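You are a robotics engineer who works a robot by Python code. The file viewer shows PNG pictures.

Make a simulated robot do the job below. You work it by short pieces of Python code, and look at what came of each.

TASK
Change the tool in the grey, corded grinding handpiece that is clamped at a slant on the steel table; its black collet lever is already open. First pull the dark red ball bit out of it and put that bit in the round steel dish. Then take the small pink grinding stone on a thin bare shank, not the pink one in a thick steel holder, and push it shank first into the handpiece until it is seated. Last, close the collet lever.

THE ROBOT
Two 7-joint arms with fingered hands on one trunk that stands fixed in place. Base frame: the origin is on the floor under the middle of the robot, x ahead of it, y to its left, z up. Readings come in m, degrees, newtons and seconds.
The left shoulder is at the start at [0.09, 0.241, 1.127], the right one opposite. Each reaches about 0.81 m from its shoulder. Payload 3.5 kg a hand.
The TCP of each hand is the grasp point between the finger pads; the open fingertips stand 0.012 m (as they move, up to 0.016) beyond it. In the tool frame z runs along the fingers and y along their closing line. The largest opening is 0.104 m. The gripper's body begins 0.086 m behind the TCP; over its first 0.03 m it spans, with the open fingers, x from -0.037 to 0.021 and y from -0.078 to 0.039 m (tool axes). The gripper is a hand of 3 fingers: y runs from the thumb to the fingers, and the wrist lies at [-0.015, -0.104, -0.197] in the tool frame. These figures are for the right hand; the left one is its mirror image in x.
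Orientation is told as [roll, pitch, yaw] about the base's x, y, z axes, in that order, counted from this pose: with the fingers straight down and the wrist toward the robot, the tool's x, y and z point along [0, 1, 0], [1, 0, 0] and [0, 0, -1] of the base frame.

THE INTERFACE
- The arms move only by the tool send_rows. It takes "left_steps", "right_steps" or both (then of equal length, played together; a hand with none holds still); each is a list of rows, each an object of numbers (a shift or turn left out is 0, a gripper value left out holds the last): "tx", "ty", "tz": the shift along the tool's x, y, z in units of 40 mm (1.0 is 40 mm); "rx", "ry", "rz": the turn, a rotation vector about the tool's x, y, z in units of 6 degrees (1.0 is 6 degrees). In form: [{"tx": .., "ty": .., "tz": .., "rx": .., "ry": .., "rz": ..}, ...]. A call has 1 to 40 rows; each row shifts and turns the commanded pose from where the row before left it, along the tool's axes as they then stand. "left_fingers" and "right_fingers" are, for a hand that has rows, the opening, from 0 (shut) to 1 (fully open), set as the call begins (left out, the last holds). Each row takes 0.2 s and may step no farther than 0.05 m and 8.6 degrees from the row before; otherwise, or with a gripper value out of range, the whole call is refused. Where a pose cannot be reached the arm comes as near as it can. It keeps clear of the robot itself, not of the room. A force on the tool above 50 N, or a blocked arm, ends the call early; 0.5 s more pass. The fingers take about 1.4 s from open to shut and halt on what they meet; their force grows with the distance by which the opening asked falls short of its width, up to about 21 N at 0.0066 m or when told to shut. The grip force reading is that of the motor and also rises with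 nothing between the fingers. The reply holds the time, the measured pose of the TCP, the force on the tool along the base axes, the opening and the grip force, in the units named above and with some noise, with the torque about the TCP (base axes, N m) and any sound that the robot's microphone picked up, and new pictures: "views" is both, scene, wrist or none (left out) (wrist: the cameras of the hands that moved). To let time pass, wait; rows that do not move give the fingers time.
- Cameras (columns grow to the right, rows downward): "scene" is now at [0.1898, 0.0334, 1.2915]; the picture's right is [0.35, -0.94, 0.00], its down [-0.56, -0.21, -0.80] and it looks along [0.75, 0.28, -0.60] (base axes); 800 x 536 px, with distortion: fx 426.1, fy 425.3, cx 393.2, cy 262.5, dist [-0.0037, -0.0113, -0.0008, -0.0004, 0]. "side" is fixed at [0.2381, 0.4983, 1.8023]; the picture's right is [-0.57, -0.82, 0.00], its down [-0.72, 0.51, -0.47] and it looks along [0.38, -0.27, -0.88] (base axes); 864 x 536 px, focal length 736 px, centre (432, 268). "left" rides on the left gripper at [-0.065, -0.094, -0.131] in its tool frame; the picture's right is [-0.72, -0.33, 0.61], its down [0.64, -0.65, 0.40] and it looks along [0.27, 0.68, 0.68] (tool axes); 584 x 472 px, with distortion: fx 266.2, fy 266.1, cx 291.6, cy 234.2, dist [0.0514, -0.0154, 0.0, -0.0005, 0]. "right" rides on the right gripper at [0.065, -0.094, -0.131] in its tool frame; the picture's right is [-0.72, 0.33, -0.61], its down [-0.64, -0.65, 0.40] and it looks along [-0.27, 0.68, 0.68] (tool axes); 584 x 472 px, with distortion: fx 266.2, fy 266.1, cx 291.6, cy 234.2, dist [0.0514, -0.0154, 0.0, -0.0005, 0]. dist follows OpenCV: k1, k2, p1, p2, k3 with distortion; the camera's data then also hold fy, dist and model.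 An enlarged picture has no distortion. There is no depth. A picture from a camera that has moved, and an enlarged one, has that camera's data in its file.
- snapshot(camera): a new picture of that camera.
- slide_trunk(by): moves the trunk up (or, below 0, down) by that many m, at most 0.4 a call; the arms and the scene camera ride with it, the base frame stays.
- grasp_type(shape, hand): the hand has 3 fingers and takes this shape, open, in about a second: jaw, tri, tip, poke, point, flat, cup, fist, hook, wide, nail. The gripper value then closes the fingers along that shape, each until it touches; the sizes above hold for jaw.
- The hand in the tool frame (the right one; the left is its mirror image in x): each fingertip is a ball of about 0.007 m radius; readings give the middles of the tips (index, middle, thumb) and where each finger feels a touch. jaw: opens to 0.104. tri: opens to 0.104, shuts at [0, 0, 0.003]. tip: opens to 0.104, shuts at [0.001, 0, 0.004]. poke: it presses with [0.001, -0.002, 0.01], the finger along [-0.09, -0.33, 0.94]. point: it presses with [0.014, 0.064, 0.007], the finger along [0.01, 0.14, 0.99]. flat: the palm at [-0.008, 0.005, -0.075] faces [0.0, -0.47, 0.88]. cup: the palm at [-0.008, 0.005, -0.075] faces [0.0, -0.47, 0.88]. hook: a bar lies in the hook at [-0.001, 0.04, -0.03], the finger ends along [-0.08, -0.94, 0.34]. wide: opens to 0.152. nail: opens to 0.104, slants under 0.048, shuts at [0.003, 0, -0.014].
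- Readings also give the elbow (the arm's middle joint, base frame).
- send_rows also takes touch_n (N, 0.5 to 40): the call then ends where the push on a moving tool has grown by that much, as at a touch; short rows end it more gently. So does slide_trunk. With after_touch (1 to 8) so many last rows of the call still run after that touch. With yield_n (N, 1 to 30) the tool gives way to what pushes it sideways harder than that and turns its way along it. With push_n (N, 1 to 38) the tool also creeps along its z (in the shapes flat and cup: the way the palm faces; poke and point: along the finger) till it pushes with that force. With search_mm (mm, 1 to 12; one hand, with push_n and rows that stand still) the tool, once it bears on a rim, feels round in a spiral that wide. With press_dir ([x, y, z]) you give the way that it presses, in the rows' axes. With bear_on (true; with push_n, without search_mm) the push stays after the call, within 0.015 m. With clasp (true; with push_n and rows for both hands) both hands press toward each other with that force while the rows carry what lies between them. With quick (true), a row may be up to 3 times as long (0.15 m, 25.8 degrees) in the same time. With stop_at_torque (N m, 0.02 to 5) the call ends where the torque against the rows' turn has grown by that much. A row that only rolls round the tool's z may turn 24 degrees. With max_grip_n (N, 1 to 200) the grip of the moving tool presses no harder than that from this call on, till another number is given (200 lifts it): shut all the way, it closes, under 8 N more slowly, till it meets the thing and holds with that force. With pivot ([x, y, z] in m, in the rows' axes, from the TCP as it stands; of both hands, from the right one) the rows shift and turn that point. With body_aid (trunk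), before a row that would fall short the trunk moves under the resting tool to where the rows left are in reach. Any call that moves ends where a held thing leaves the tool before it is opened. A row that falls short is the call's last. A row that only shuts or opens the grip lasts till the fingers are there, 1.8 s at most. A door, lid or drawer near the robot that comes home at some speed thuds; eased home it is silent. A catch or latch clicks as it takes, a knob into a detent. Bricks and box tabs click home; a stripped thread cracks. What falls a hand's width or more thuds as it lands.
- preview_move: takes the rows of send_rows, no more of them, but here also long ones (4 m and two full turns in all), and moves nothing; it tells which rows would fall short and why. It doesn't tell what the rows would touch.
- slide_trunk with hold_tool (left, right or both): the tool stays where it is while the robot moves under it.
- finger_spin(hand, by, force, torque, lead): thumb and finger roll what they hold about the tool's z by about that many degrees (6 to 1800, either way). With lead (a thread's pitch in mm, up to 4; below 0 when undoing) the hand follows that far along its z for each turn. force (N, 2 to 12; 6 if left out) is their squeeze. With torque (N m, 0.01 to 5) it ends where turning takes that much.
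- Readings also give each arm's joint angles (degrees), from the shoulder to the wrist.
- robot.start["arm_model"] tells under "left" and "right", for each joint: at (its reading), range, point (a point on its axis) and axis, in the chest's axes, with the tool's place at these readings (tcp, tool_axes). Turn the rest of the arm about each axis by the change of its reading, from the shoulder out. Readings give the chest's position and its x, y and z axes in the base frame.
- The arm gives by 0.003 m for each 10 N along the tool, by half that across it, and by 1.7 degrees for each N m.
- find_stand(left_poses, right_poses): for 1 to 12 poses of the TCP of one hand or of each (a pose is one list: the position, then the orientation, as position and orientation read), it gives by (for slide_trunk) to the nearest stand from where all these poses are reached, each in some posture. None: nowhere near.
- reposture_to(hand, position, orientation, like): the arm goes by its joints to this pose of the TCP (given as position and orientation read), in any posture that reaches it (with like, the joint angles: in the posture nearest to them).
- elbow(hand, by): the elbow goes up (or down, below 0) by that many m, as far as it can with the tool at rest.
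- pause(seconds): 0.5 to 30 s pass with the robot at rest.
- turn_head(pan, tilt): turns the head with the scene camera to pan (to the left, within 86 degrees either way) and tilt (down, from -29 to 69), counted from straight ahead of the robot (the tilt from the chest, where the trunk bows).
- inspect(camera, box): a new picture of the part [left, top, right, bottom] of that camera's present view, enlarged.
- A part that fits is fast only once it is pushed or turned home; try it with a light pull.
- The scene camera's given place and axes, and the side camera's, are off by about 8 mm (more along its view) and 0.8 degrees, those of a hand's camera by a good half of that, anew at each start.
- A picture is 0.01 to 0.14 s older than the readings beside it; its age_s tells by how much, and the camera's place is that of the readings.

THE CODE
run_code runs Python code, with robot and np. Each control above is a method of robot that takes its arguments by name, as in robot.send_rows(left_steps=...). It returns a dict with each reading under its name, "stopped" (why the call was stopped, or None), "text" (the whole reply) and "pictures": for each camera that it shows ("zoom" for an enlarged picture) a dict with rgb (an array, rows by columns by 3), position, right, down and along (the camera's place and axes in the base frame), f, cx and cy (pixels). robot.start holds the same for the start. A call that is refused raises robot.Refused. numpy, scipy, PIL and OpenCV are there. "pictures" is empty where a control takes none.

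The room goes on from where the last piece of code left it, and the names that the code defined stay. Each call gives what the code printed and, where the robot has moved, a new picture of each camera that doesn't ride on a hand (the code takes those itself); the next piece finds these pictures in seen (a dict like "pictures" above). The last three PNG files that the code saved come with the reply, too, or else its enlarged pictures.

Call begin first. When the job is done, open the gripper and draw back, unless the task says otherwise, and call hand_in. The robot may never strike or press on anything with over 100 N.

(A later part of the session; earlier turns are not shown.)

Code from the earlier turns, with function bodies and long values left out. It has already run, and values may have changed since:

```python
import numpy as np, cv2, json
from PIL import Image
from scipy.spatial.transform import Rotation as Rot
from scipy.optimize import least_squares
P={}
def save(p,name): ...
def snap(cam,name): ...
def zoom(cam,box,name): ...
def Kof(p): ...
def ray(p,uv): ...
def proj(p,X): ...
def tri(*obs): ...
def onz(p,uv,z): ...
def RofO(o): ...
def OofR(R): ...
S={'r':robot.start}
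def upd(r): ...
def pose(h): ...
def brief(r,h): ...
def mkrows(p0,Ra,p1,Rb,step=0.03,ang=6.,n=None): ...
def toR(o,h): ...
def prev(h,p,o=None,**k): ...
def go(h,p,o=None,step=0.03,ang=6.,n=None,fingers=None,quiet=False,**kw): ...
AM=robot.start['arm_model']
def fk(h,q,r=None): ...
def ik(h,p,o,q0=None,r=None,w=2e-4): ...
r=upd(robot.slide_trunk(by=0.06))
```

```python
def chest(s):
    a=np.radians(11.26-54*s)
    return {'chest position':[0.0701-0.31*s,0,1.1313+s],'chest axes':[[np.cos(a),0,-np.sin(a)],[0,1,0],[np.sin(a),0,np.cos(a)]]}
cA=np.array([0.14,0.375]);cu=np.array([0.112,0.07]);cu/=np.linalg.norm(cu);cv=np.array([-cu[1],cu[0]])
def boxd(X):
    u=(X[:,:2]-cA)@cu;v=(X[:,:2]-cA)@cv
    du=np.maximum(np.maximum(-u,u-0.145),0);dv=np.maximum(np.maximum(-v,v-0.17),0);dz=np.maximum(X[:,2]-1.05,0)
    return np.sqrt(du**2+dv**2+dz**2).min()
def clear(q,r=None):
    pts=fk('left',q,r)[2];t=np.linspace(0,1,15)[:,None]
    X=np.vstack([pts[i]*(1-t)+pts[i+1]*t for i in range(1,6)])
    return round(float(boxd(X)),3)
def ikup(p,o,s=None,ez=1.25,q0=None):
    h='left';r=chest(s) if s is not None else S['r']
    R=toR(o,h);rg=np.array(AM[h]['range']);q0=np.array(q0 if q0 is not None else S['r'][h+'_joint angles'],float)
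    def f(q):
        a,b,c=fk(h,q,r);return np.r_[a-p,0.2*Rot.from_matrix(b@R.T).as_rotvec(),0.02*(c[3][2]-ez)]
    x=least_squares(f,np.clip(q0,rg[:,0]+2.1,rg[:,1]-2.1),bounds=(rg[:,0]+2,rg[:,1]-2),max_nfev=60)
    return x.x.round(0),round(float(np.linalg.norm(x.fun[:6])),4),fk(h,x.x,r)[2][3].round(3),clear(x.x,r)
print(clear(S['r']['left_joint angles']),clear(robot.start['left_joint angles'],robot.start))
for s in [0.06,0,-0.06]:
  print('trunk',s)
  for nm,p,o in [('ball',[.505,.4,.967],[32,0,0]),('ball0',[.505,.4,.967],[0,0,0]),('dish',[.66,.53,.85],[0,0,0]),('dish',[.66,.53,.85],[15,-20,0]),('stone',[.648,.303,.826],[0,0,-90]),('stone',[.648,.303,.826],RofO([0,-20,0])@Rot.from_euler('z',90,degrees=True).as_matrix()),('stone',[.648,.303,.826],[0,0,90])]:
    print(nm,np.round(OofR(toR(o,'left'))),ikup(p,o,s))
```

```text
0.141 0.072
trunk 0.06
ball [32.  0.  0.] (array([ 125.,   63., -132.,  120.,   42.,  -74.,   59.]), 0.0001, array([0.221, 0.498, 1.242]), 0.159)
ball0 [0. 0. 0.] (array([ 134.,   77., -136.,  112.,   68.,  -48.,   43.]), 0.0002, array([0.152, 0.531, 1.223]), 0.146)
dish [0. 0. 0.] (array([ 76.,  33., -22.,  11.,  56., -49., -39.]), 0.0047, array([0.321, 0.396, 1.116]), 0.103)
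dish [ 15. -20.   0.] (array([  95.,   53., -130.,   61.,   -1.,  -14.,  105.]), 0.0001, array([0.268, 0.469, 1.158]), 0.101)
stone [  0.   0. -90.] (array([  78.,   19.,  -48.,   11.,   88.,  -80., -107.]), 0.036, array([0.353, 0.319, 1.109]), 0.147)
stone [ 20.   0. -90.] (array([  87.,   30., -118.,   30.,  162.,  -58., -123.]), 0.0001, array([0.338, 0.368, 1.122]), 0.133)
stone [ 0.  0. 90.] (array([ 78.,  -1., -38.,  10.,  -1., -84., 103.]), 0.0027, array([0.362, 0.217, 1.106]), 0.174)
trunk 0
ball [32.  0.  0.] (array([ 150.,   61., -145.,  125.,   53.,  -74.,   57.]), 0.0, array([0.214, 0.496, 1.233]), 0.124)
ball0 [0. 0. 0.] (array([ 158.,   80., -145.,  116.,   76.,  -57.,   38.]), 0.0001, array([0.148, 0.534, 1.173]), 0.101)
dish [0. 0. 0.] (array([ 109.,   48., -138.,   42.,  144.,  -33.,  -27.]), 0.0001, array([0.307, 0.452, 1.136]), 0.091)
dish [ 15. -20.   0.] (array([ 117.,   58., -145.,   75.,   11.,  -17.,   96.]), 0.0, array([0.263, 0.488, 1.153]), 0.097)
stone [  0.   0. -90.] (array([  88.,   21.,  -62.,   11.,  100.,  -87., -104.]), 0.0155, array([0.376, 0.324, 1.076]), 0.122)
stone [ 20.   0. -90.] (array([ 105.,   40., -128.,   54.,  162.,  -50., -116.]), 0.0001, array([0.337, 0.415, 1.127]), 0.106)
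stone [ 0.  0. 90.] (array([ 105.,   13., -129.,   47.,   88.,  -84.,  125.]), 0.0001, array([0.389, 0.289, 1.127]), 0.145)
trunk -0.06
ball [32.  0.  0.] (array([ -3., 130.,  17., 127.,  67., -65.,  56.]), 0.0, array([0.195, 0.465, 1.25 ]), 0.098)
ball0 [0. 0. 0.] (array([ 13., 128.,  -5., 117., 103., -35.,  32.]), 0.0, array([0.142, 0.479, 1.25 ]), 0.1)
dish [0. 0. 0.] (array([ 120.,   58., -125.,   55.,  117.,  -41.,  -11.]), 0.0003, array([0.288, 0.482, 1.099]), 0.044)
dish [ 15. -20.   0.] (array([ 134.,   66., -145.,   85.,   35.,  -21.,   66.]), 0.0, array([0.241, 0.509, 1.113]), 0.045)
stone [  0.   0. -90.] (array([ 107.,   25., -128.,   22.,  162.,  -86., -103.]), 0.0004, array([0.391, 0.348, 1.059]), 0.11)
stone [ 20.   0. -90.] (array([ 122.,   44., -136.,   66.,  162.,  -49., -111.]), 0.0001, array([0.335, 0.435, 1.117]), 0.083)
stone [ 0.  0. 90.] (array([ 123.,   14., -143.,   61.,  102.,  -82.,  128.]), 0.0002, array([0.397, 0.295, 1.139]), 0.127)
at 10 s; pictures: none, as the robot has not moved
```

```python
def st():
    r=S['r'];print('  q',r['left_joint angles'],'elbow',r['left_elbow'],'clear',clear(r['left_joint angles']),'chest',r['chest position'])
def safe(p,o=None,chunk=0.05,cang=15,minc=0.11,**kw):
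    h='left';p=np.array(p,float);R=toR(o,h);p0,Ra=pose(h)
    rv=Rot.from_matrix(Ra.T@R).as_rotvec()
    n=int(max(1,np.ceil(np.linalg.norm(p-p0)/chunk),np.ceil(np.degrees(np.linalg.norm(rv))/cang)))
    for i in range(1,n+1):
        pi=p0+(p-p0)*i/n;Ri=Ra@Rot.from_rotvec(rv*i/n).as_matrix()
        r=go(h,pi,Ri,step=0.02,ang=5,quiet=True,**kw)
        c=clear(r['left_joint angles'])
        e=np.linalg.norm(pose(h)[0]-pi)
        if r['stopped'] or e>0.006:
            print('halt',r['stopped'],e);print(r['text']);break
        if c<minc:
            print('low clearance',c,r['left_elbow'])
            r=upd(robot.elbow(hand='left',by=0.04));c=clear(r['left_joint angles']);print(' ->',c,r['left_elbow'])
            if c<minc-0.02: print('halt: clearance');break
    brief(r,h);st();return r
safe([0.50,0.42,1.12],[0,0,0])
snap('left','l2')
```

```text
left t 13.7 stop None p [0.4986, 0.4223, 1.1218] o [-0.3, -0.2, 0.0] F [0.3, 0.1, -0.5] T [-0.01, -0.02, 0.0] open 0.1039 grip 0.1
  q [-5.5, 112.6, 20.9, 104.5, 97.8, -56.0, 26.0] elbow [0.1219, 0.5145, 1.305] clear 0.191 chest [0.049, 0.0003, 1.1921]
at 14 s; pictures: scene, side, l2.png
```

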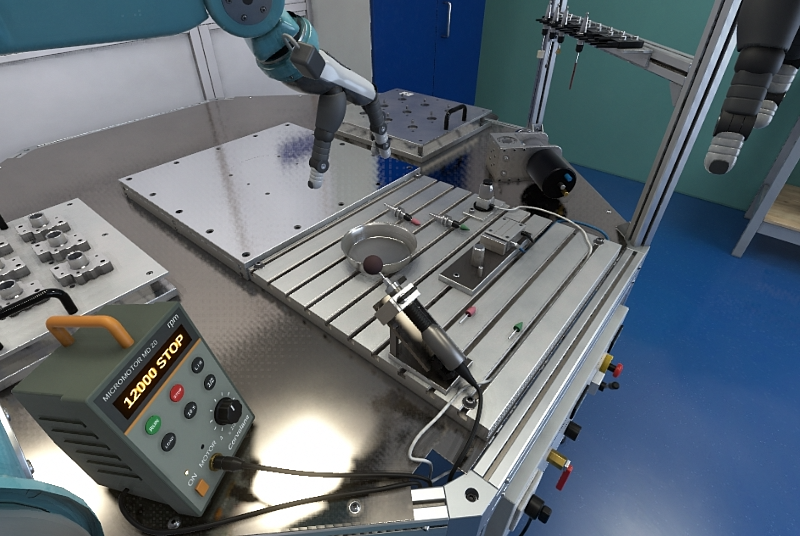

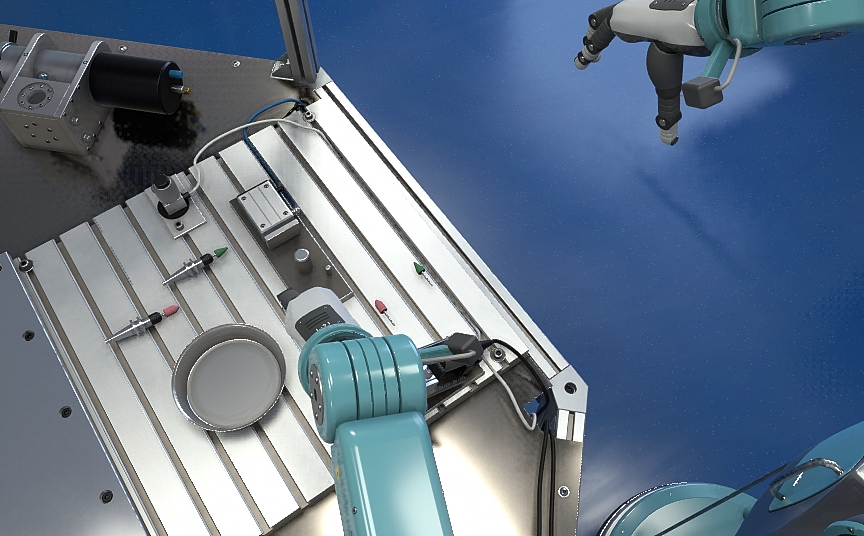

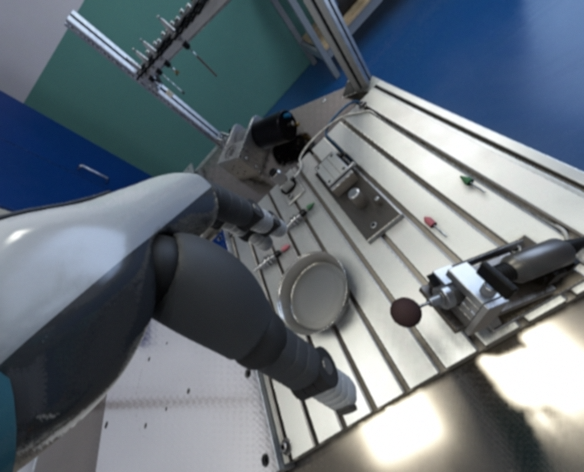

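```python
zoom('left',[370,190,584,370],'l2z')
print(ikup([0.61,0.38,1.06],[0,30,-20]))
r=prev('left',[0.61,0.38,1.06],[0,30,-20])
```

```text
(array([-64., 145.,  67.,  43., 110., -83., -14.]), 0.0148, array([0.322, 0.392, 1.26 ]), 0.182)
left hand would fall short: row 7 (row 7: joint 1, 2 at its end (1 is at the shoulder); short by 0.008 m and 2.0 degrees; another posture of the arm reaches the last pose; with body_aid the robot looks for a place from which the rows are in reach)
left fingertips at the last pose, as now bent (base frame): [[0.654, 0.357, 1.028], [0.661, 0.373, 1.026], [0.562, 0.397, 1.087]]
at 14 s; pictures: scene, side, l2z.png
```

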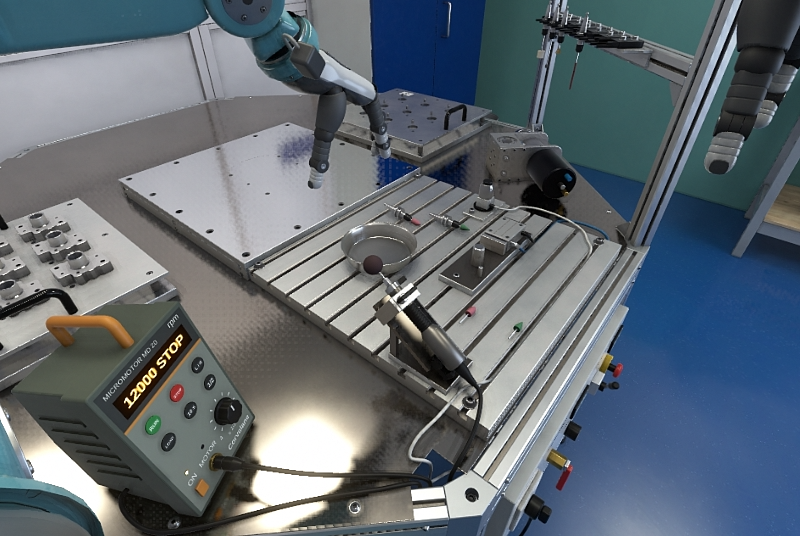

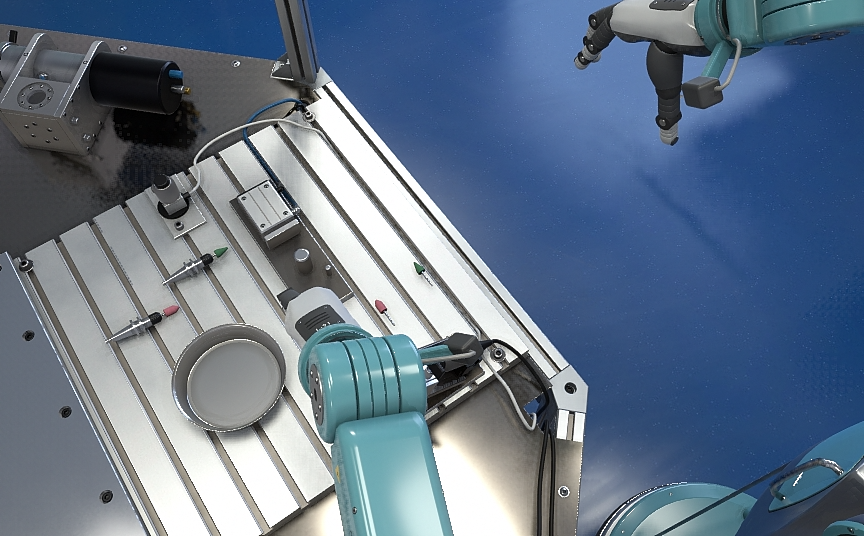

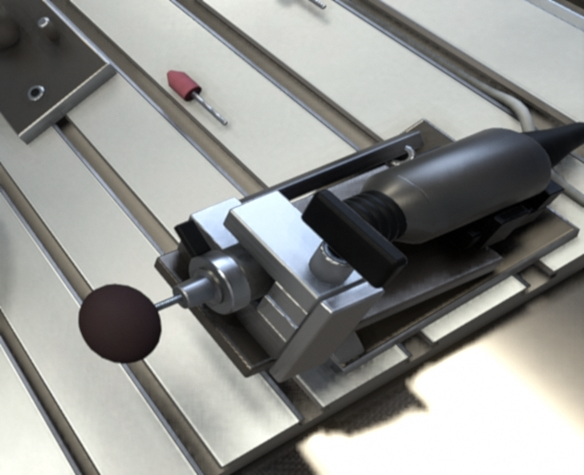

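```python
safe([0.585,0.39,1.05],[0,25,-20])
snap('left','l3')
print(proj('l3',[[0.527,0.358,0.952],[0.505,0.25,0.87]]))
```

```text
left t 16.7 stop None p [0.588, 0.3895, 1.0472] o [0.0, 24.9, -20.0] F [0.1, 0.6, 0.9] T [-0.02, 0.0, -0.04] open 0.1039 grip 0.1
  q [-53.2, 143.5, 41.5, 53.1, 130.0, -70.3, -16.8] elbow [0.3028, 0.4038, 1.2935] clear 0.192 chest [0.049, 0.0003, 1.1921]
[[416.3064 286.6883]
 [496.616  204.4808]]
at 17 s; pictures: scene, side, l3.png
```

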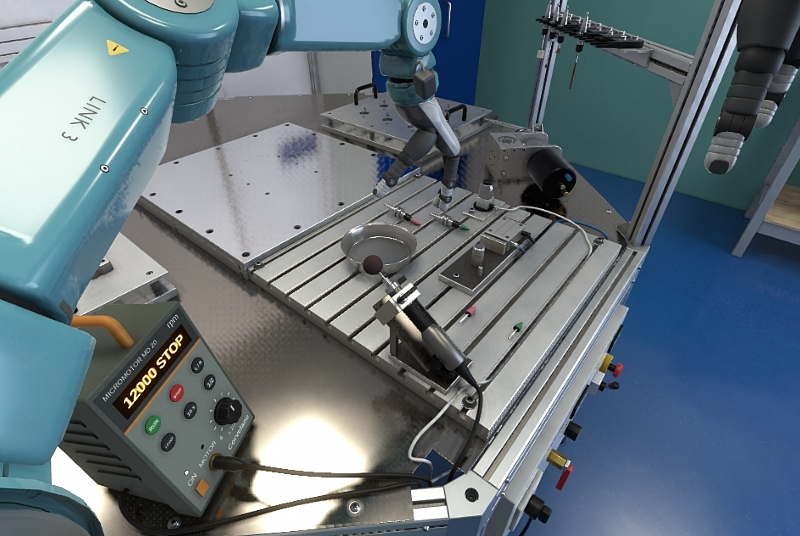

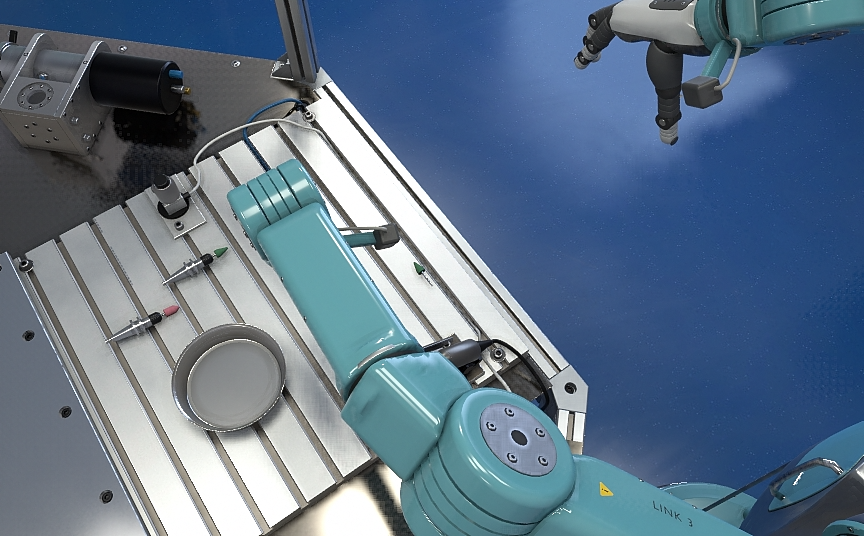

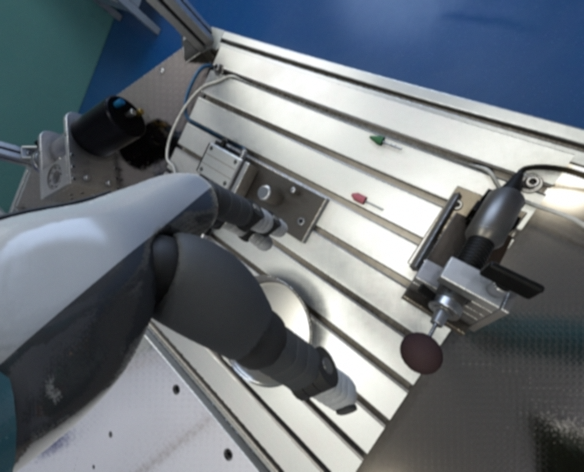

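```python
zoom('left',[380,170,560,380],'l3a')
zoom('left',[390,255,490,335],'l3b')
zoom('left',[330,175,410,240],'l3c')
```

```text
at 17 s; pictures: l3a.png, l3b.png, l3c.png
```

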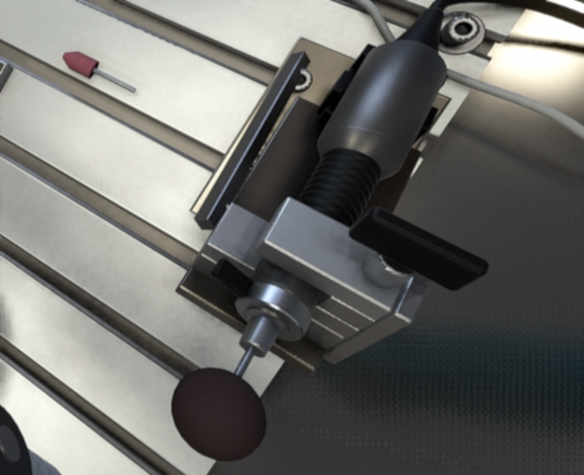

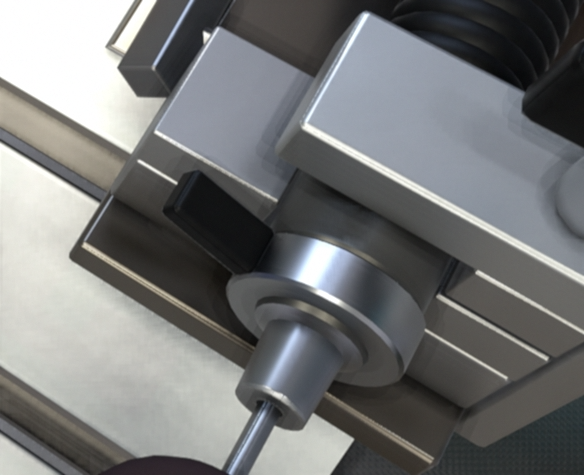

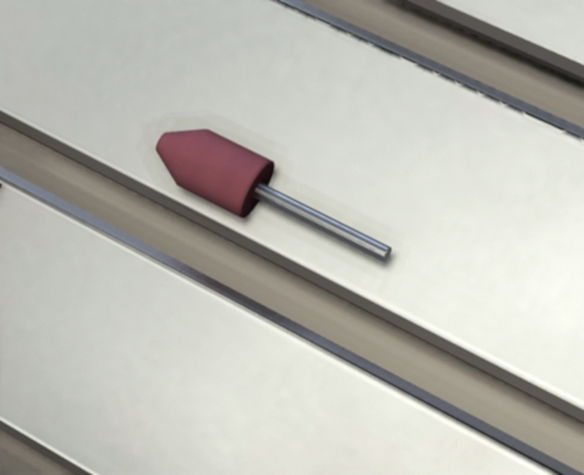

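```python
def zat(cam,X,name,half=0.04):
    p=snap(cam,name+'_f')
    uv=proj(p,X);d=(np.array(X)-p['position'])@p['along'];s=half*p['f']/d
    H,W=p['rgb'].shape[:2]
    b=[max(0,uv[0]-s*W/H),max(0,uv[1]-s),min(W,uv[0]+s*W/H),min(H,uv[1]+s)]
    return zoom(cam,b,name)
safe([0.57,0.44,1.03],[0,0,-60])
zat('left',[0.51,0.372,0.953],'l4')
prev('left',[0.60,0.45,0.97],[0,0,-90])
```

```text
left t 20.8 stop None p [0.5692, 0.4381, 1.0311] o [0.2, 0.0, -60.0] F [-0.4, -0.2, -0.2] T [-0.01, 0.01, 0.0] open 0.1039 grip 0.0
  q [-63.1, 125.3, 59.7, 50.5, 143.2, -73.3, -74.5] elbow [0.2583, 0.4699, 1.2404] clear 0.165 chest [0.049, 0.0001, 1.1921]
left hand would fall short: row 3, 4, 5, 6 (row 3: joint 1, 5 at its end (1 is at the shoulder); short by 0.012 m and 4.0 degrees; no clear posture reaches the last pose from here; it does with the tool turned by [21.0, -21.0, 0.0] degrees about the base axes; with body_aid the robot looks for a place from which the rows are in reach)
left fingertips at the last pose, as now bent (base frame): [[0.595, 0.393, 0.966], [0.612, 0.392, 0.965], [0.601, 0.51, 0.966]]
at 21 s; pictures: scene, side, l4_f.png, l4.png
```

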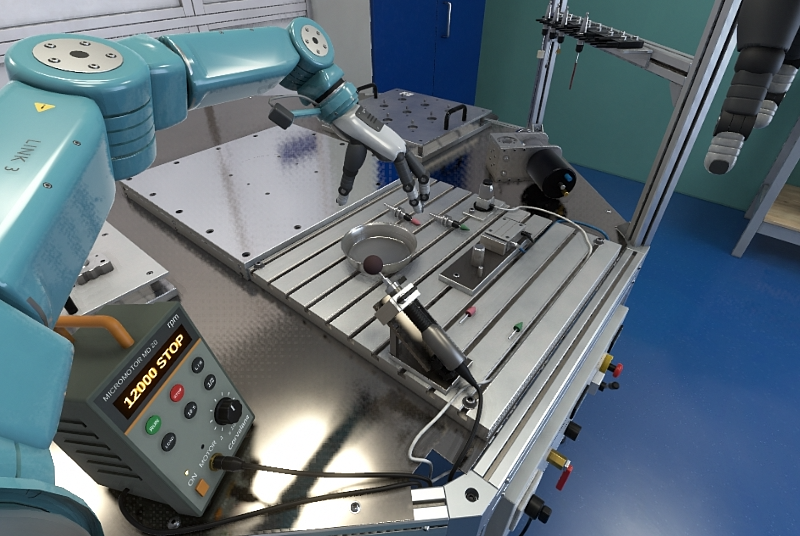

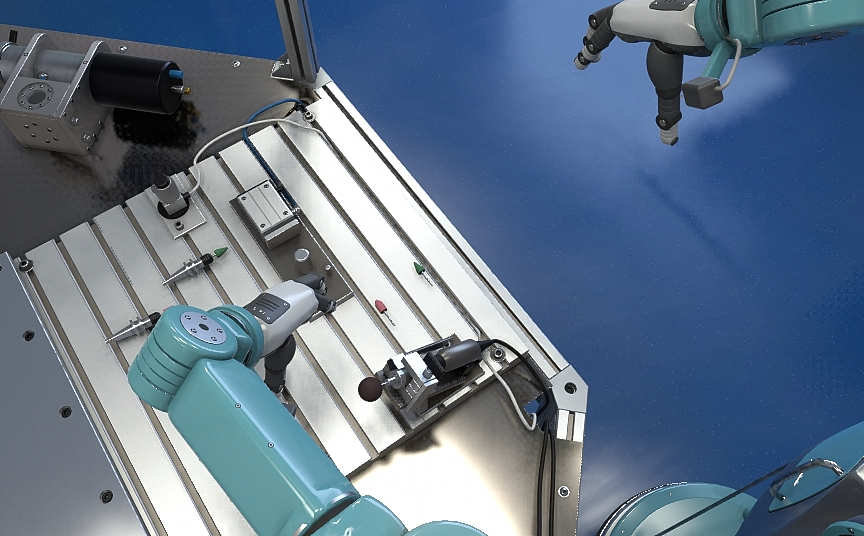

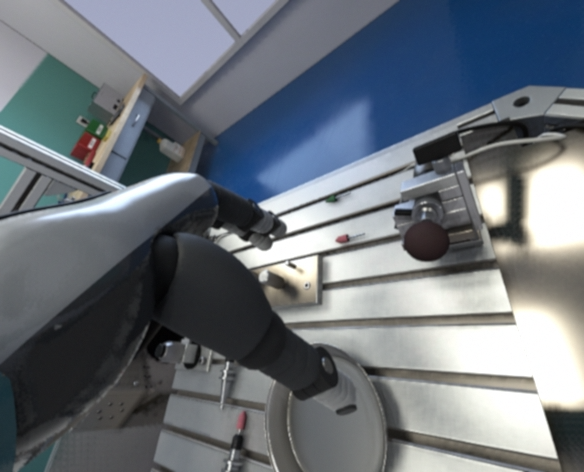

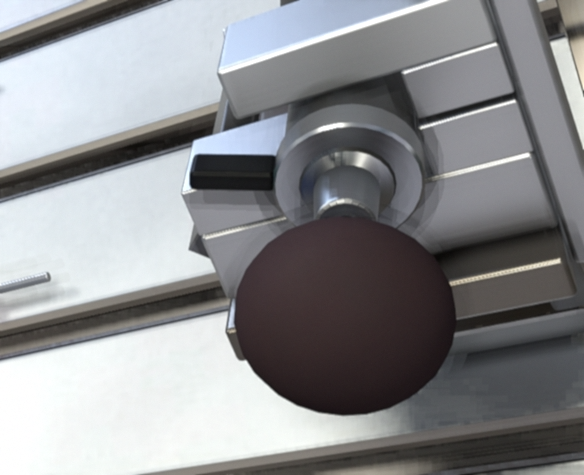

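```python
BALL=np.array([0.505,0.398,0.967]);STONE=np.array([0.637,0.303,0.826])
def views(tag):
    zat('left',[0.507,0.385,0.958],tag+'b',half=0.035)
    uv=proj(P[tag+'b_f'],STONE)
    if 10<uv[0]<574 and 10<uv[1]<462: zat('left',STONE,tag+'s',half=0.035)
def sheet(names,out,cols=3):
    ims=[cv2.resize(P[n]['rgb'],(584,472)) if P[n]['rgb'].shape[1]>600 else cv2.copyMakeBorder(P[n]['rgb'][:472,:584],0,max(0,472-P[n]['rgb'].shape[0]),0,max(0,584-P[n]['rgb'].shape[1]),0) for n in names]
    while len(ims)%cols: ims.append(np.zeros_like(ims[0]))
    Image.fromarray(np.vstack([np.hstack(ims[i:i+cols]) for i in range(0,len(ims),cols)])).save(out+'.png')
views('v0')
zat('side',[0.507,0.385,0.958],'d3',half=0.05)
zat('scene',[0.507,0.385,0.958],'s3',half=0.04)
zat('scene',STONE,'s3s',half=0.04)
safe([0.53,0.42,1.04],[0,0,-25]);views('v1')
safe([0.47,0.43,1.03],[10,0,10]);views('v2')
safe([0.50,0.40,1.04],[32,0,0]);views('v3')
sheet(['v1b','v2b','v3b','v1s','v2s','v3s'],'sh')
save(P['d3'],'d3');save(P['s3'],'s3')
```

```text
left t 23.8 stop None p [0.5317, 0.42, 1.0416] o [0.0, 0.0, -25.2] F [-0.2, -0.3, 0.0] T [-0.03, 0.01, 0.02] open 0.1039 grip 0.0
  q [-38.5, 108.6, 43.6, 91.6, 111.3, -49.1, -14.4] elbow [0.1692, 0.5185, 1.2532] clear 0.171 chest [0.049, 0.0001, 1.1921]
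left t 26.8 stop None p [0.4709, 0.4298, 1.0318] o [9.9, -0.3, 10.2] F [-0.6, -0.2, 0.7] T [-0.01, -0.04, 0.0] open 0.1039 grip 0.1
  q [-23.9, 101.0, 34.1, 120.3, 64.2, -68.8, 50.6] elbow [0.1297, 0.5333, 1.2371] clear 0.167 chest [0.049, 0.0002, 1.1921]
left t 29.0 stop None p [0.4999, 0.3988, 1.0404] o [31.8, 0.1, 0.0] F [-0.2, 0.5, -0.2] T [0.0, 0.01, 0.0] open 0.1039 grip 0.1
  q [-32.0, 122.6, 34.0, 121.7, 55.9, -71.2, 56.1] elbow [0.2009, 0.4859, 1.3111] clear 0.19 chest [0.049, 0.0003, 1.1921]
at 29 s; pictures: scene, side, sh.png, d3.png, s3.png
```

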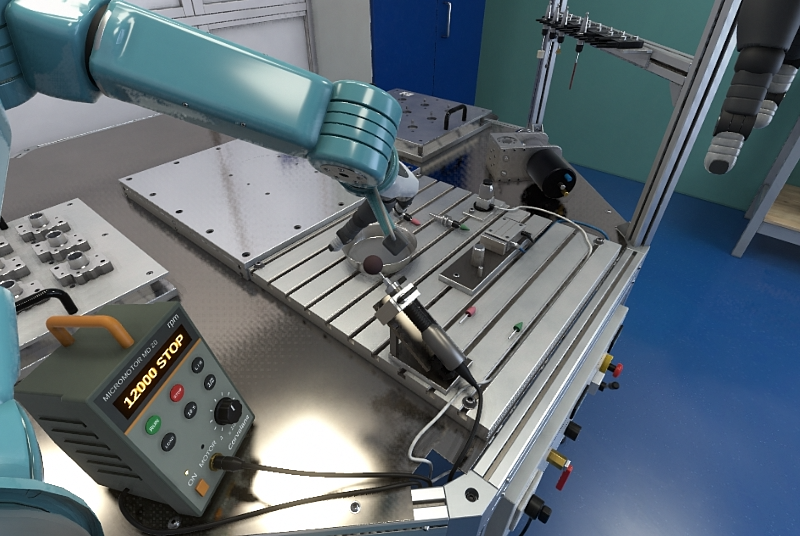

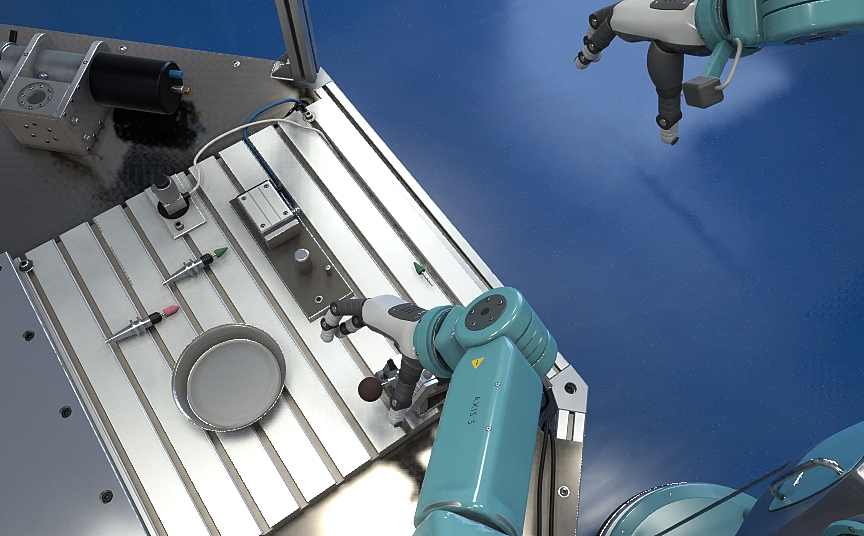

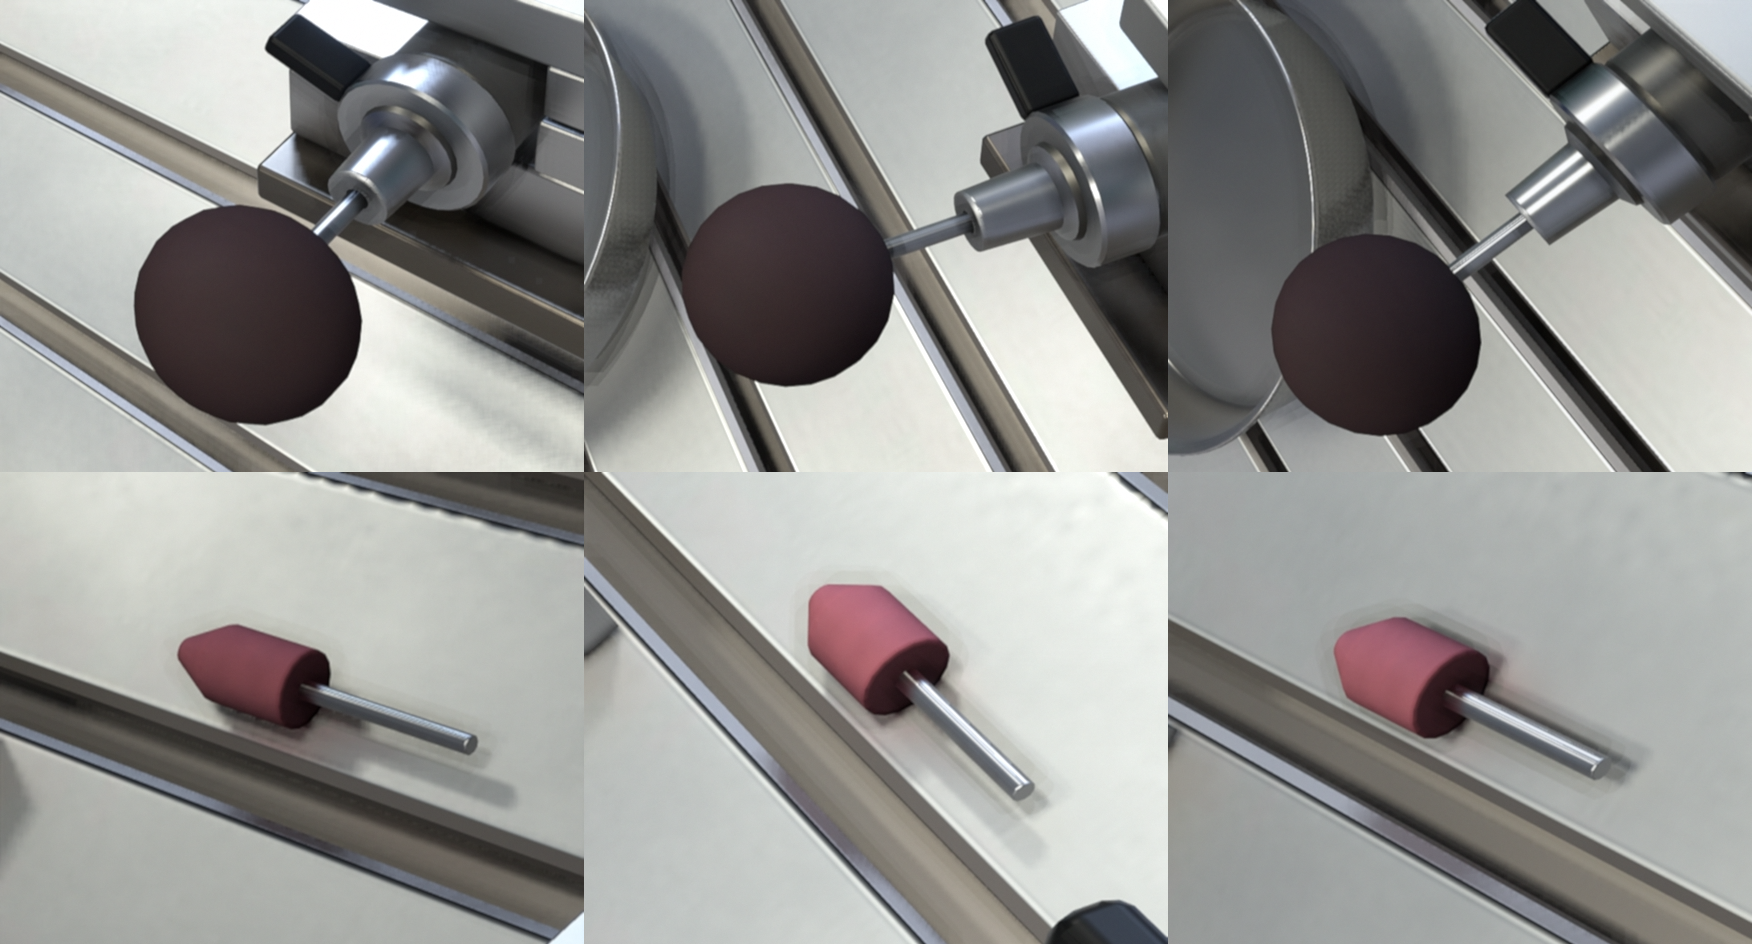

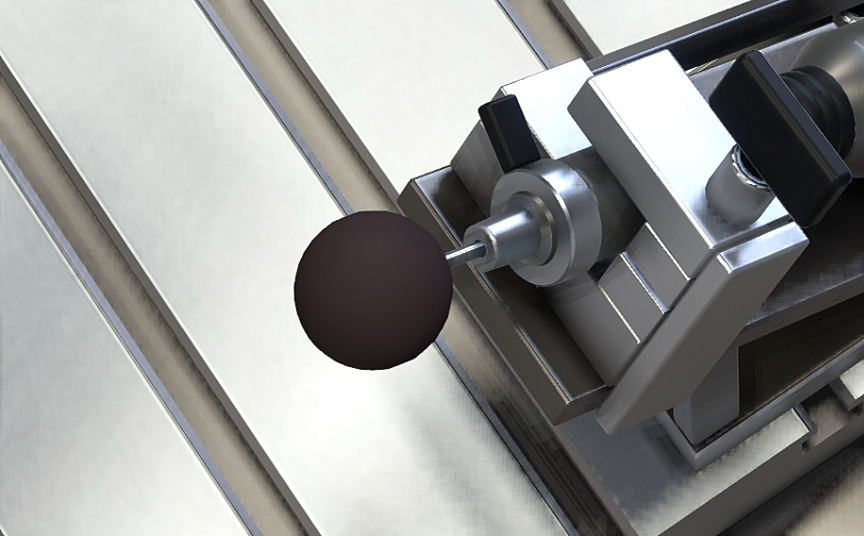

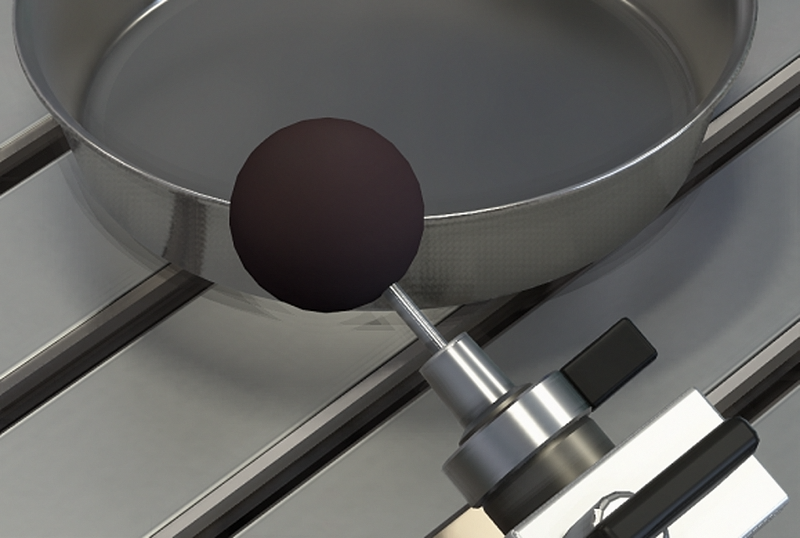

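```python
from scipy.ndimage import map_coordinates, gaussian_filter
def ballfit(name,c,rad):
    p=P[name];im=gaussian_filter(p['rgb'].astype(float),(0.7,0.7,0));g=im[...,1]
    def cam(uv): 
        v=np.c_[(uv[:,0]-p['cx'])/p['f'],(uv[:,1]-p['cy'])/p['f'],np.ones(len(uv))];return v/np.linalg.norm(v,axis=1)[:,None]
    d=cam(np.array([c],float))[0];a=np.arccos(np.clip(cam(np.array([[c[0]+rad,c[1]],[c[0],c[1]+rad]],float))@d,-1,1)).mean()
    for w in [0.15,0.06,0.04]:
        e1=np.cross(d,[0,1,0]);e1/=np.linalg.norm(e1);e2=np.cross(d,e1);E=[]
        for th in np.linspace(0,2*np.pi,180,endpoint=False):
            aa=a*np.linspace(1-w,1+w,81)
            v=np.cos(aa)[:,None]*d+np.sin(aa)[:,None]*(np.cos(th)*e1+np.sin(th)*e2)
            u=v[:,0]/v[:,2]*p['f']+p['cx'];vv=v[:,1]/v[:,2]*p['f']+p['cy']
            s=map_coordinates(g,[vv,u],order=1,mode='nearest');gr=np.gradient(s);i=gr.argmax()
            if s[i:].max()-s[:i+1].min()>25 and 0<i<80:E.append(v[i])
        E=np.array(E)
        def f(x):
            dd=np.r_[x[:2],1];dd/=np.linalg.norm(dd);return (np.arccos(E@dd)-x[2])*p['f']
        s=least_squares(f,[d[0]/d[2],d[1]/d[2],a],loss='soft_l1',f_scale=0.7)
        d=np.r_[s.x[:2],1];d/=np.linalg.norm(d);a=s.x[2]
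    uv=s.x[:2]*p['f']+[p['cx'],p['cy']]
    return uv,a,np.median(np.abs(s.fun)),len(E)
BF={}
for n,c,rad in [('v1b',(247,314),110),('v2b',(204,284),102),('v3b',(208,334),102),('l4',(345,314),104),('l3a',(218,413),46),('l2z',(120,323),40),('l1',(282,161),19),('d3',(373,290),79),('s3',(327,214),97)]:
    BF[n]=ballfit(n,c,rad);print(n,BF[n],'r=',np.linalg.norm(P[n]['position']-BALL)*np.sin(BF[n][1]))
sheet(['v0b','v0s','l3c'],'sh')
save(P['s3s'],'s3s')
```

```text
v1b (array([244.1337, 312.6633]), np.float64(0.06649696985138312), np.float64(0.28783340277067193), 180) r= 0.014784498040219194
v2b (array([201.3811, 283.9213]), np.float64(0.0659447370219612), np.float64(0.2932568069777562), 155) r= 0.014825146108069434
v3b (array([205.1659, 333.2579]), np.float64(0.06776707713282018), np.float64(0.28203181157452506), 175) r= 0.014849838213148081
l4 (array([340.954 , 315.3076]), np.float64(0.06769002326648271), np.float64(0.19265483948308293), 154) r= 0.014713081031251102
l3a (array([216.941 , 412.6691]), np.float64(0.05879670020732933), np.float64(0.19733010357244726), 168) r= 0.014601320266950959
l2z (array([118.6781, 322.7277]), np.float64(0.0475918524749568), np.float64(0.20261220094592633), 180) r= 0.014535031373769675
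l1 (array([281.412 , 161.9398]), np.float64(0.03637824489476895), np.float64(0.23303994223654823), 165) r= 0.014309403272689042
d3 (array([372.8645, 289.7376]), np.float64(0.016513756854732536), np.float64(0.22774800197256653), 154) r= 0.014574744474605677
s3 (array([326.3374, 214.6631]), np.float64(0.023372825232776208), np.float64(0.28334822151506533), 179) r= 0.014614803246352021
at 29 s; pictures: sh.png, s3s.png
```

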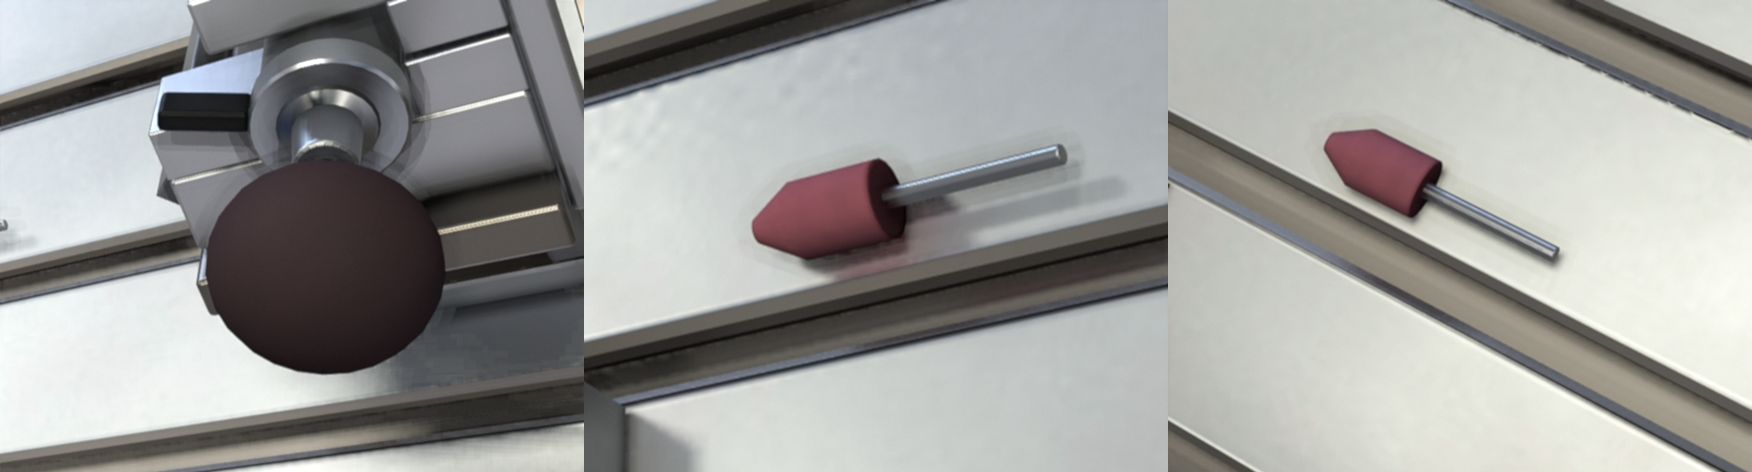

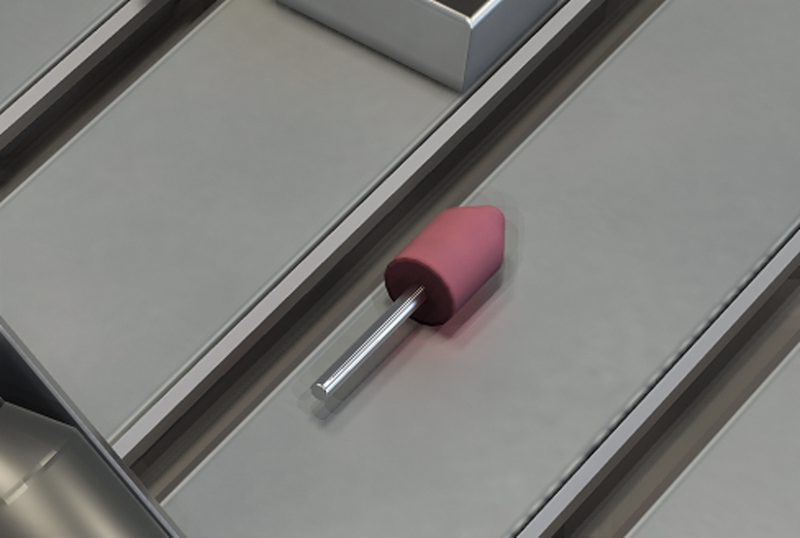

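```python
CAM={}
for n in P:
    CAM[n]='left' if n[0] in 'lv' else 'side' if n[0]=='d' or n=='side0' else 'right' if n[0]=='r' else 'scene'
OBS={'ball':[(n,tuple(BF[n][0])) for n in BF],
 'send':[('v0s',(477,154)),('l3c',(388,253)),('v1s',(470,271)),('v2s',(440,319)),('v3s',(433,296)),('s3s',(319,392)),('d2',(373,454)),('l2z',(225,123))],
 'sbase':[('v0s',(302,197)),('l3c',(259,189)),('v1s',(305,217)),('v2s',(324,206)),('v3s',(283,225)),('s3s',(421,291)),('d2',(314,374))],
 'nose':[('v1b',(357,199)),('v2b',(384,222)),('v3b',(360,218)),('l3b',(269,409)),('d3',(480,249)),('s3',(441,351)),('l2z',(181,298))],
 'c1':[('l3b',(304,125)),('l4',(219,68)),('d3',(590,80)),('l2z',(231,210))],
}
def corr(p,c):
    Rg=np.stack([p['right'],p['down'],p['along']],1)
    U,_,Vt=np.linalg.svd(Rg);Rg=U@Vt
    Rn=Rg@Rot.from_rotvec(c[3:]).as_matrix()
    q=dict(p);q['position']=p['position']+Rg@c[:3];q['right'],q['down'],q['along']=Rn.T;return q
CAL={k:np.zeros(6) for k in ['left','right','scene','side']}
def C(n): return corr(P[n],CAL[CAM[n]])
def BA():
    keys=list(OBS);cams=['left','scene','side','right']
    X0=[tri(*OBS[k])[0] for k in keys]
    def f(x,show=False):
        cal={c:x[6*i:6*i+6] for i,c in enumerate(cams)};res=[];rb=x[24]
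        for j,k in enumerate(keys):
            X=x[25+3*j:28+3*j]
            for n,uv in OBS[k]:
                q=corr(P[n],cal[CAM[n]]);d=(X-q['position'])@q['along']
                e=(proj(q,X)-uv)/q['f']*d*1000
                res+=list(e/0.3)
                if k=='ball':
                    e2=(np.linalg.norm(X-q['position'])-rb/np.sin(BF[n][1]))*1000
                    res.append(e2/(0.5/P[n]['f']/BF[n][1]*d*1000+0.3))
                    if show: print(k,n,e.round(2),round(e2,2))
                elif show: print(k,n,e.round(2))
        for c in cams:
            s=(0.003,0.006) if c in('left','right') else (0.006,0.01)
            res+=list(cal[c][:3]/s[0])+list(cal[c][3:]/s[1])
        return np.array(res)
    s=least_squares(f,np.r_[np.zeros(24),0.015,np.ravel(X0)],x_scale=0.001,loss='soft_l1',f_scale=2)
    f(s.x,True)
    for i,c in enumerate(cams): CAL[c]=s.x[6*i:6*i+6];print(c,CAL[c][:3]*1000,np.degrees(CAL[c][3:]))
    cov=np.linalg.inv(s.jac.T@s.jac);sd=np.sqrt(np.diag(cov))
    PT={k:s.x[25+3*j:28+3*j] for j,k in enumerate(keys)}
    for j,k in enumerate(keys):print(k,PT[k],sd[25+3*j:28+3*j]*1000)
    print('rb',s.x[24],'sd left',sd[:6]*1000)
    return PT
PT=BA()
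ax=PT['ball']-PT['nose'];print(np.linalg.norm(ax),ax/np.linalg.norm(ax),np.degrees(np.arctan2(ax[2],ax[1])))
print(PT['sbase']-PT['send'])
```

```text
ball v1b [ 1.2  -0.22] -0.1
ball v2b [-0.95  0.22] -0.04
ball v3b [ 0.11 -0.74] 0.74
ball l4 [-0.33  0.96] -0.69
ball l3a [0.29 0.23] -1.25
ball l2z [-0.46  0.37] -2.39
ball l1 [ 1.06 -1.12] -7.07
ball d3 [0.05 0.09] 6.59
ball s3 [-0.04 -0.11] -0.8
send v0s [-0.46  0.27]
send l3c [ 0.42 -0.12]
send v1s [ 0.69 -0.51]
send v2s [-1.49  0.11]
send v3s [ 0.24 -0.16]
send s3s [ 0.15 -0.08]
send d2 [-0.11 -0.09]
send l2z [-0.08  0.79]
sbase v0s [-0.49  0.49]
sbase l3c [ 0.29 -0.14]
sbase v1s [ 0.49 -0.62]
sbase v2s [-1.76  0.14]
sbase v3s [ 0.27 -0.31]
sbase s3s [-0.26 -0.01]
sbase d2 [0.01 0.14]
nose v1b [ 1.2  -0.26]
nose v2b [-0.85  0.19]
nose v3b [-0.01 -0.47]
nose l3b [ 0.29 -0.11]
nose d3 [-0.14 -0.01]
nose s3 [0.15 0.21]
nose l2z [-0.75  0.22]
c1 l3b [ 0.74 -0.04]
c1 l4 [-0.29  0.42]
c1 d3 [ 0.21 -0.13]
c1 l2z [-0.25  0.12]
left [ 1.9198 -2.4486  2.0226] [-0.4161 -0.4559  0.0412]
scene [ 6.5324  1.5907 10.4173] [ 0.633  -0.6282 -0.3815]
side [ 5.1508 -0.5928  6.8755] [-0.1574 -0.2112 -0.5008]
right [-0.  0. -0.] [-0. -0.  0.]
ball [0.5027 0.3964 0.9725] [0.3468 0.3407 0.4181]
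send [0.606  0.3025 0.8382] [0.4472 0.4312 0.6038]
sbase [0.6325 0.3028 0.8382] [0.5067 0.4767 0.6425]
nose [0.5029 0.3742 0.958 ] [0.3511 0.3286 0.4172]
c1 [0.518  0.3391 0.9612] [0.3316 0.3186 0.6932]
rb 0.014268092313811742 sd left [0.6999 0.6137 0.6257 2.0317 1.9595 2.0782]
0.02654913144166512 [-0.0086  0.8372  0.5468] 33.1475155375923
[0.0265 0.0003 0.    ]
at 29 s; pictures: none, as the robot has not moved
```

```python
def posekey(n): return CAM[n]+str(np.round(P[n]['position'],2))
def BA(show=True):
    keys=list(OBS);cams=['left','scene','side','right']
    X0=[tri(*OBS[k])[0] for k in keys]
    pk=sorted({posekey(n) for k in keys for n,_ in OBS[k] if CAM[n]!='side'});o=26+3*len(keys)
    def f(x,show=False):
        cal={c:x[6*i:6*i+6] for i,c in enumerate(cams)};res=[];rb=x[24];bias=x[25]*1000;Q={}
        for j,k in enumerate(keys):
            X=x[26+3*j:29+3*j]
            for n,uv in OBS[k]:
                if n not in Q:
                    c=cal[CAM[n]].copy()
                    if CAM[n]!='side': i=pk.index(posekey(n));c=c+x[o+6*i:o+6*i+6]
                    Q[n]=corr(P[n],c)
                q=Q[n];Y=X-q['position'];d=Y@q['along']
                e=(np.array([Y@q['right']/d*q['f']+q['cx'],Y@q['down']/d*q['f']+q['cy']])-uv)/q['f']*d*1000
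                sg=max(0.1,1.0/q['f']*d*1000)
                res+=list(e/sg)
                if k=='ball' and n in BF:
                    e2=(np.linalg.norm(Y)-rb/np.sin(BF[n][1]+bias/q['f']))*1000
                    res.append(e2/(0.4/P[n]['f']/BF[n][1]*d*1000+0.3))
                    if show: print(k,n,e.round(2),round(e2,2))
                elif show: print(k,n,e.round(2))
        for c in cams:
            s=(0.003,0.006) if c in('left','right') else (0.006,0.01)
            res+=list(cal[c][:3]/s[0])+list(cal[c][3:]/s[1])
        for i in range(len(pk)): res+=list(x[o+6*i:o+6*i+3]/0.0007)+list(x[o+6*i+3:o+6*i+6]/0.002)
        res+=[bias/0.7,(rb-0.0149)/0.0002]
        return np.array(res)
    s=least_squares(f,np.r_[np.zeros(24),0.015,0,np.ravel(X0),np.zeros(6*len(pk))],x_scale=0.001,max_nfev=15)
    f(s.x,show)
    for i,c in enumerate(cams): CAL[c]=s.x[6*i:6*i+6];print(c,CAL[c][:3]*1000,np.degrees(CAL[c][3:]))
    for i,k in enumerate(pk): print(k,(s.x[o+6*i:o+6*i+3]*1000).round(2),np.degrees(s.x[o+6*i+3:o+6*i+6]).round(2))
    cov=np.linalg.inv(s.jac.T@s.jac);sd=np.sqrt(np.diag(cov))
    PT={k:s.x[26+3*j:29+3*j] for j,k in enumerate(keys)}
    for j,k in enumerate(keys):print(k,PT[k],sd[26+3*j:29+3*j]*1000)
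    print('rb',s.x[24:26],'sd left',sd[:6]*1000,'cost',s.cost)
    return PT
PT=BA(False)
ax=PT['ball']-PT['nose'];print(np.linalg.norm(ax),ax/np.linalg.norm(ax),np.degrees(np.arctan2(ax[2],ax[1])))
print(PT['sbase']-PT['send'])
```

```text
left [ 0.9117 -0.9821 -0.2884] [ 0.0437 -0.3103  0.2591]
scene [ 3.6606 -2.2265  1.1264] [ 0.2397 -0.3382 -0.2645]
side [0.9922 2.6987 0.4624] [ 0.0693  0.1401 -0.2224]
right [-0.  0.  0.] [ 0.  0. -0.]
left[0.26 0.34 1.27] [ 0.22  0.2  -0.03] [-0.04  0.04  0.01]
left[0.39 0.33 1.15] [-0.81  0.37 -0.02] [-0.03 -0.07 -0.  ]
left[0.4  0.36 1.25] [-0.52  0.1   0.16] [-0.02  0.02  0.07]
left[0.41 0.27 1.12] [ 0.09 -0.35  0.34] [0.1  0.04 0.04]
left[0.42 0.4  1.17] [ 1.14 -0.69 -0.46] [-0.04 -0.03 -0.05]
left[0.46 0.49 1.16] [-0.43  0.78  0.11] [-0.01 -0.03  0.02]
left[0.54 0.34 1.21] [ 0.36 -0.45 -0.11] [ 0.03 -0.01 -0.05]
scene[0.15 0.06 1.35] [ 0.05 -0.03  0.02] [ 0.01 -0.01 -0.01]
ball [0.5024 0.3967 0.9723] [0.8266 0.8553 1.2694]
send [0.6067 0.3003 0.8355] [1.0692 1.045  1.8937]
sbase [0.6335 0.3003 0.8356] [1.1531 1.0715 1.9393]
nose [0.5024 0.3742 0.9578] [0.8363 0.8552 1.2789]
c1 [0.5177 0.3389 0.9605] [0.823  0.8561 1.3655]
rb [0.0146 0.0006] sd left [1.1405 0.938  1.2641 2.7886 2.5095 2.5171] cost 17.55334604525208
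0.026764092287961592 [0.0002 0.841  0.541 ] 32.7510689963253
[0.0268 0.     0.0001]
at 29 s; pictures: none, as the robot has not moved
```

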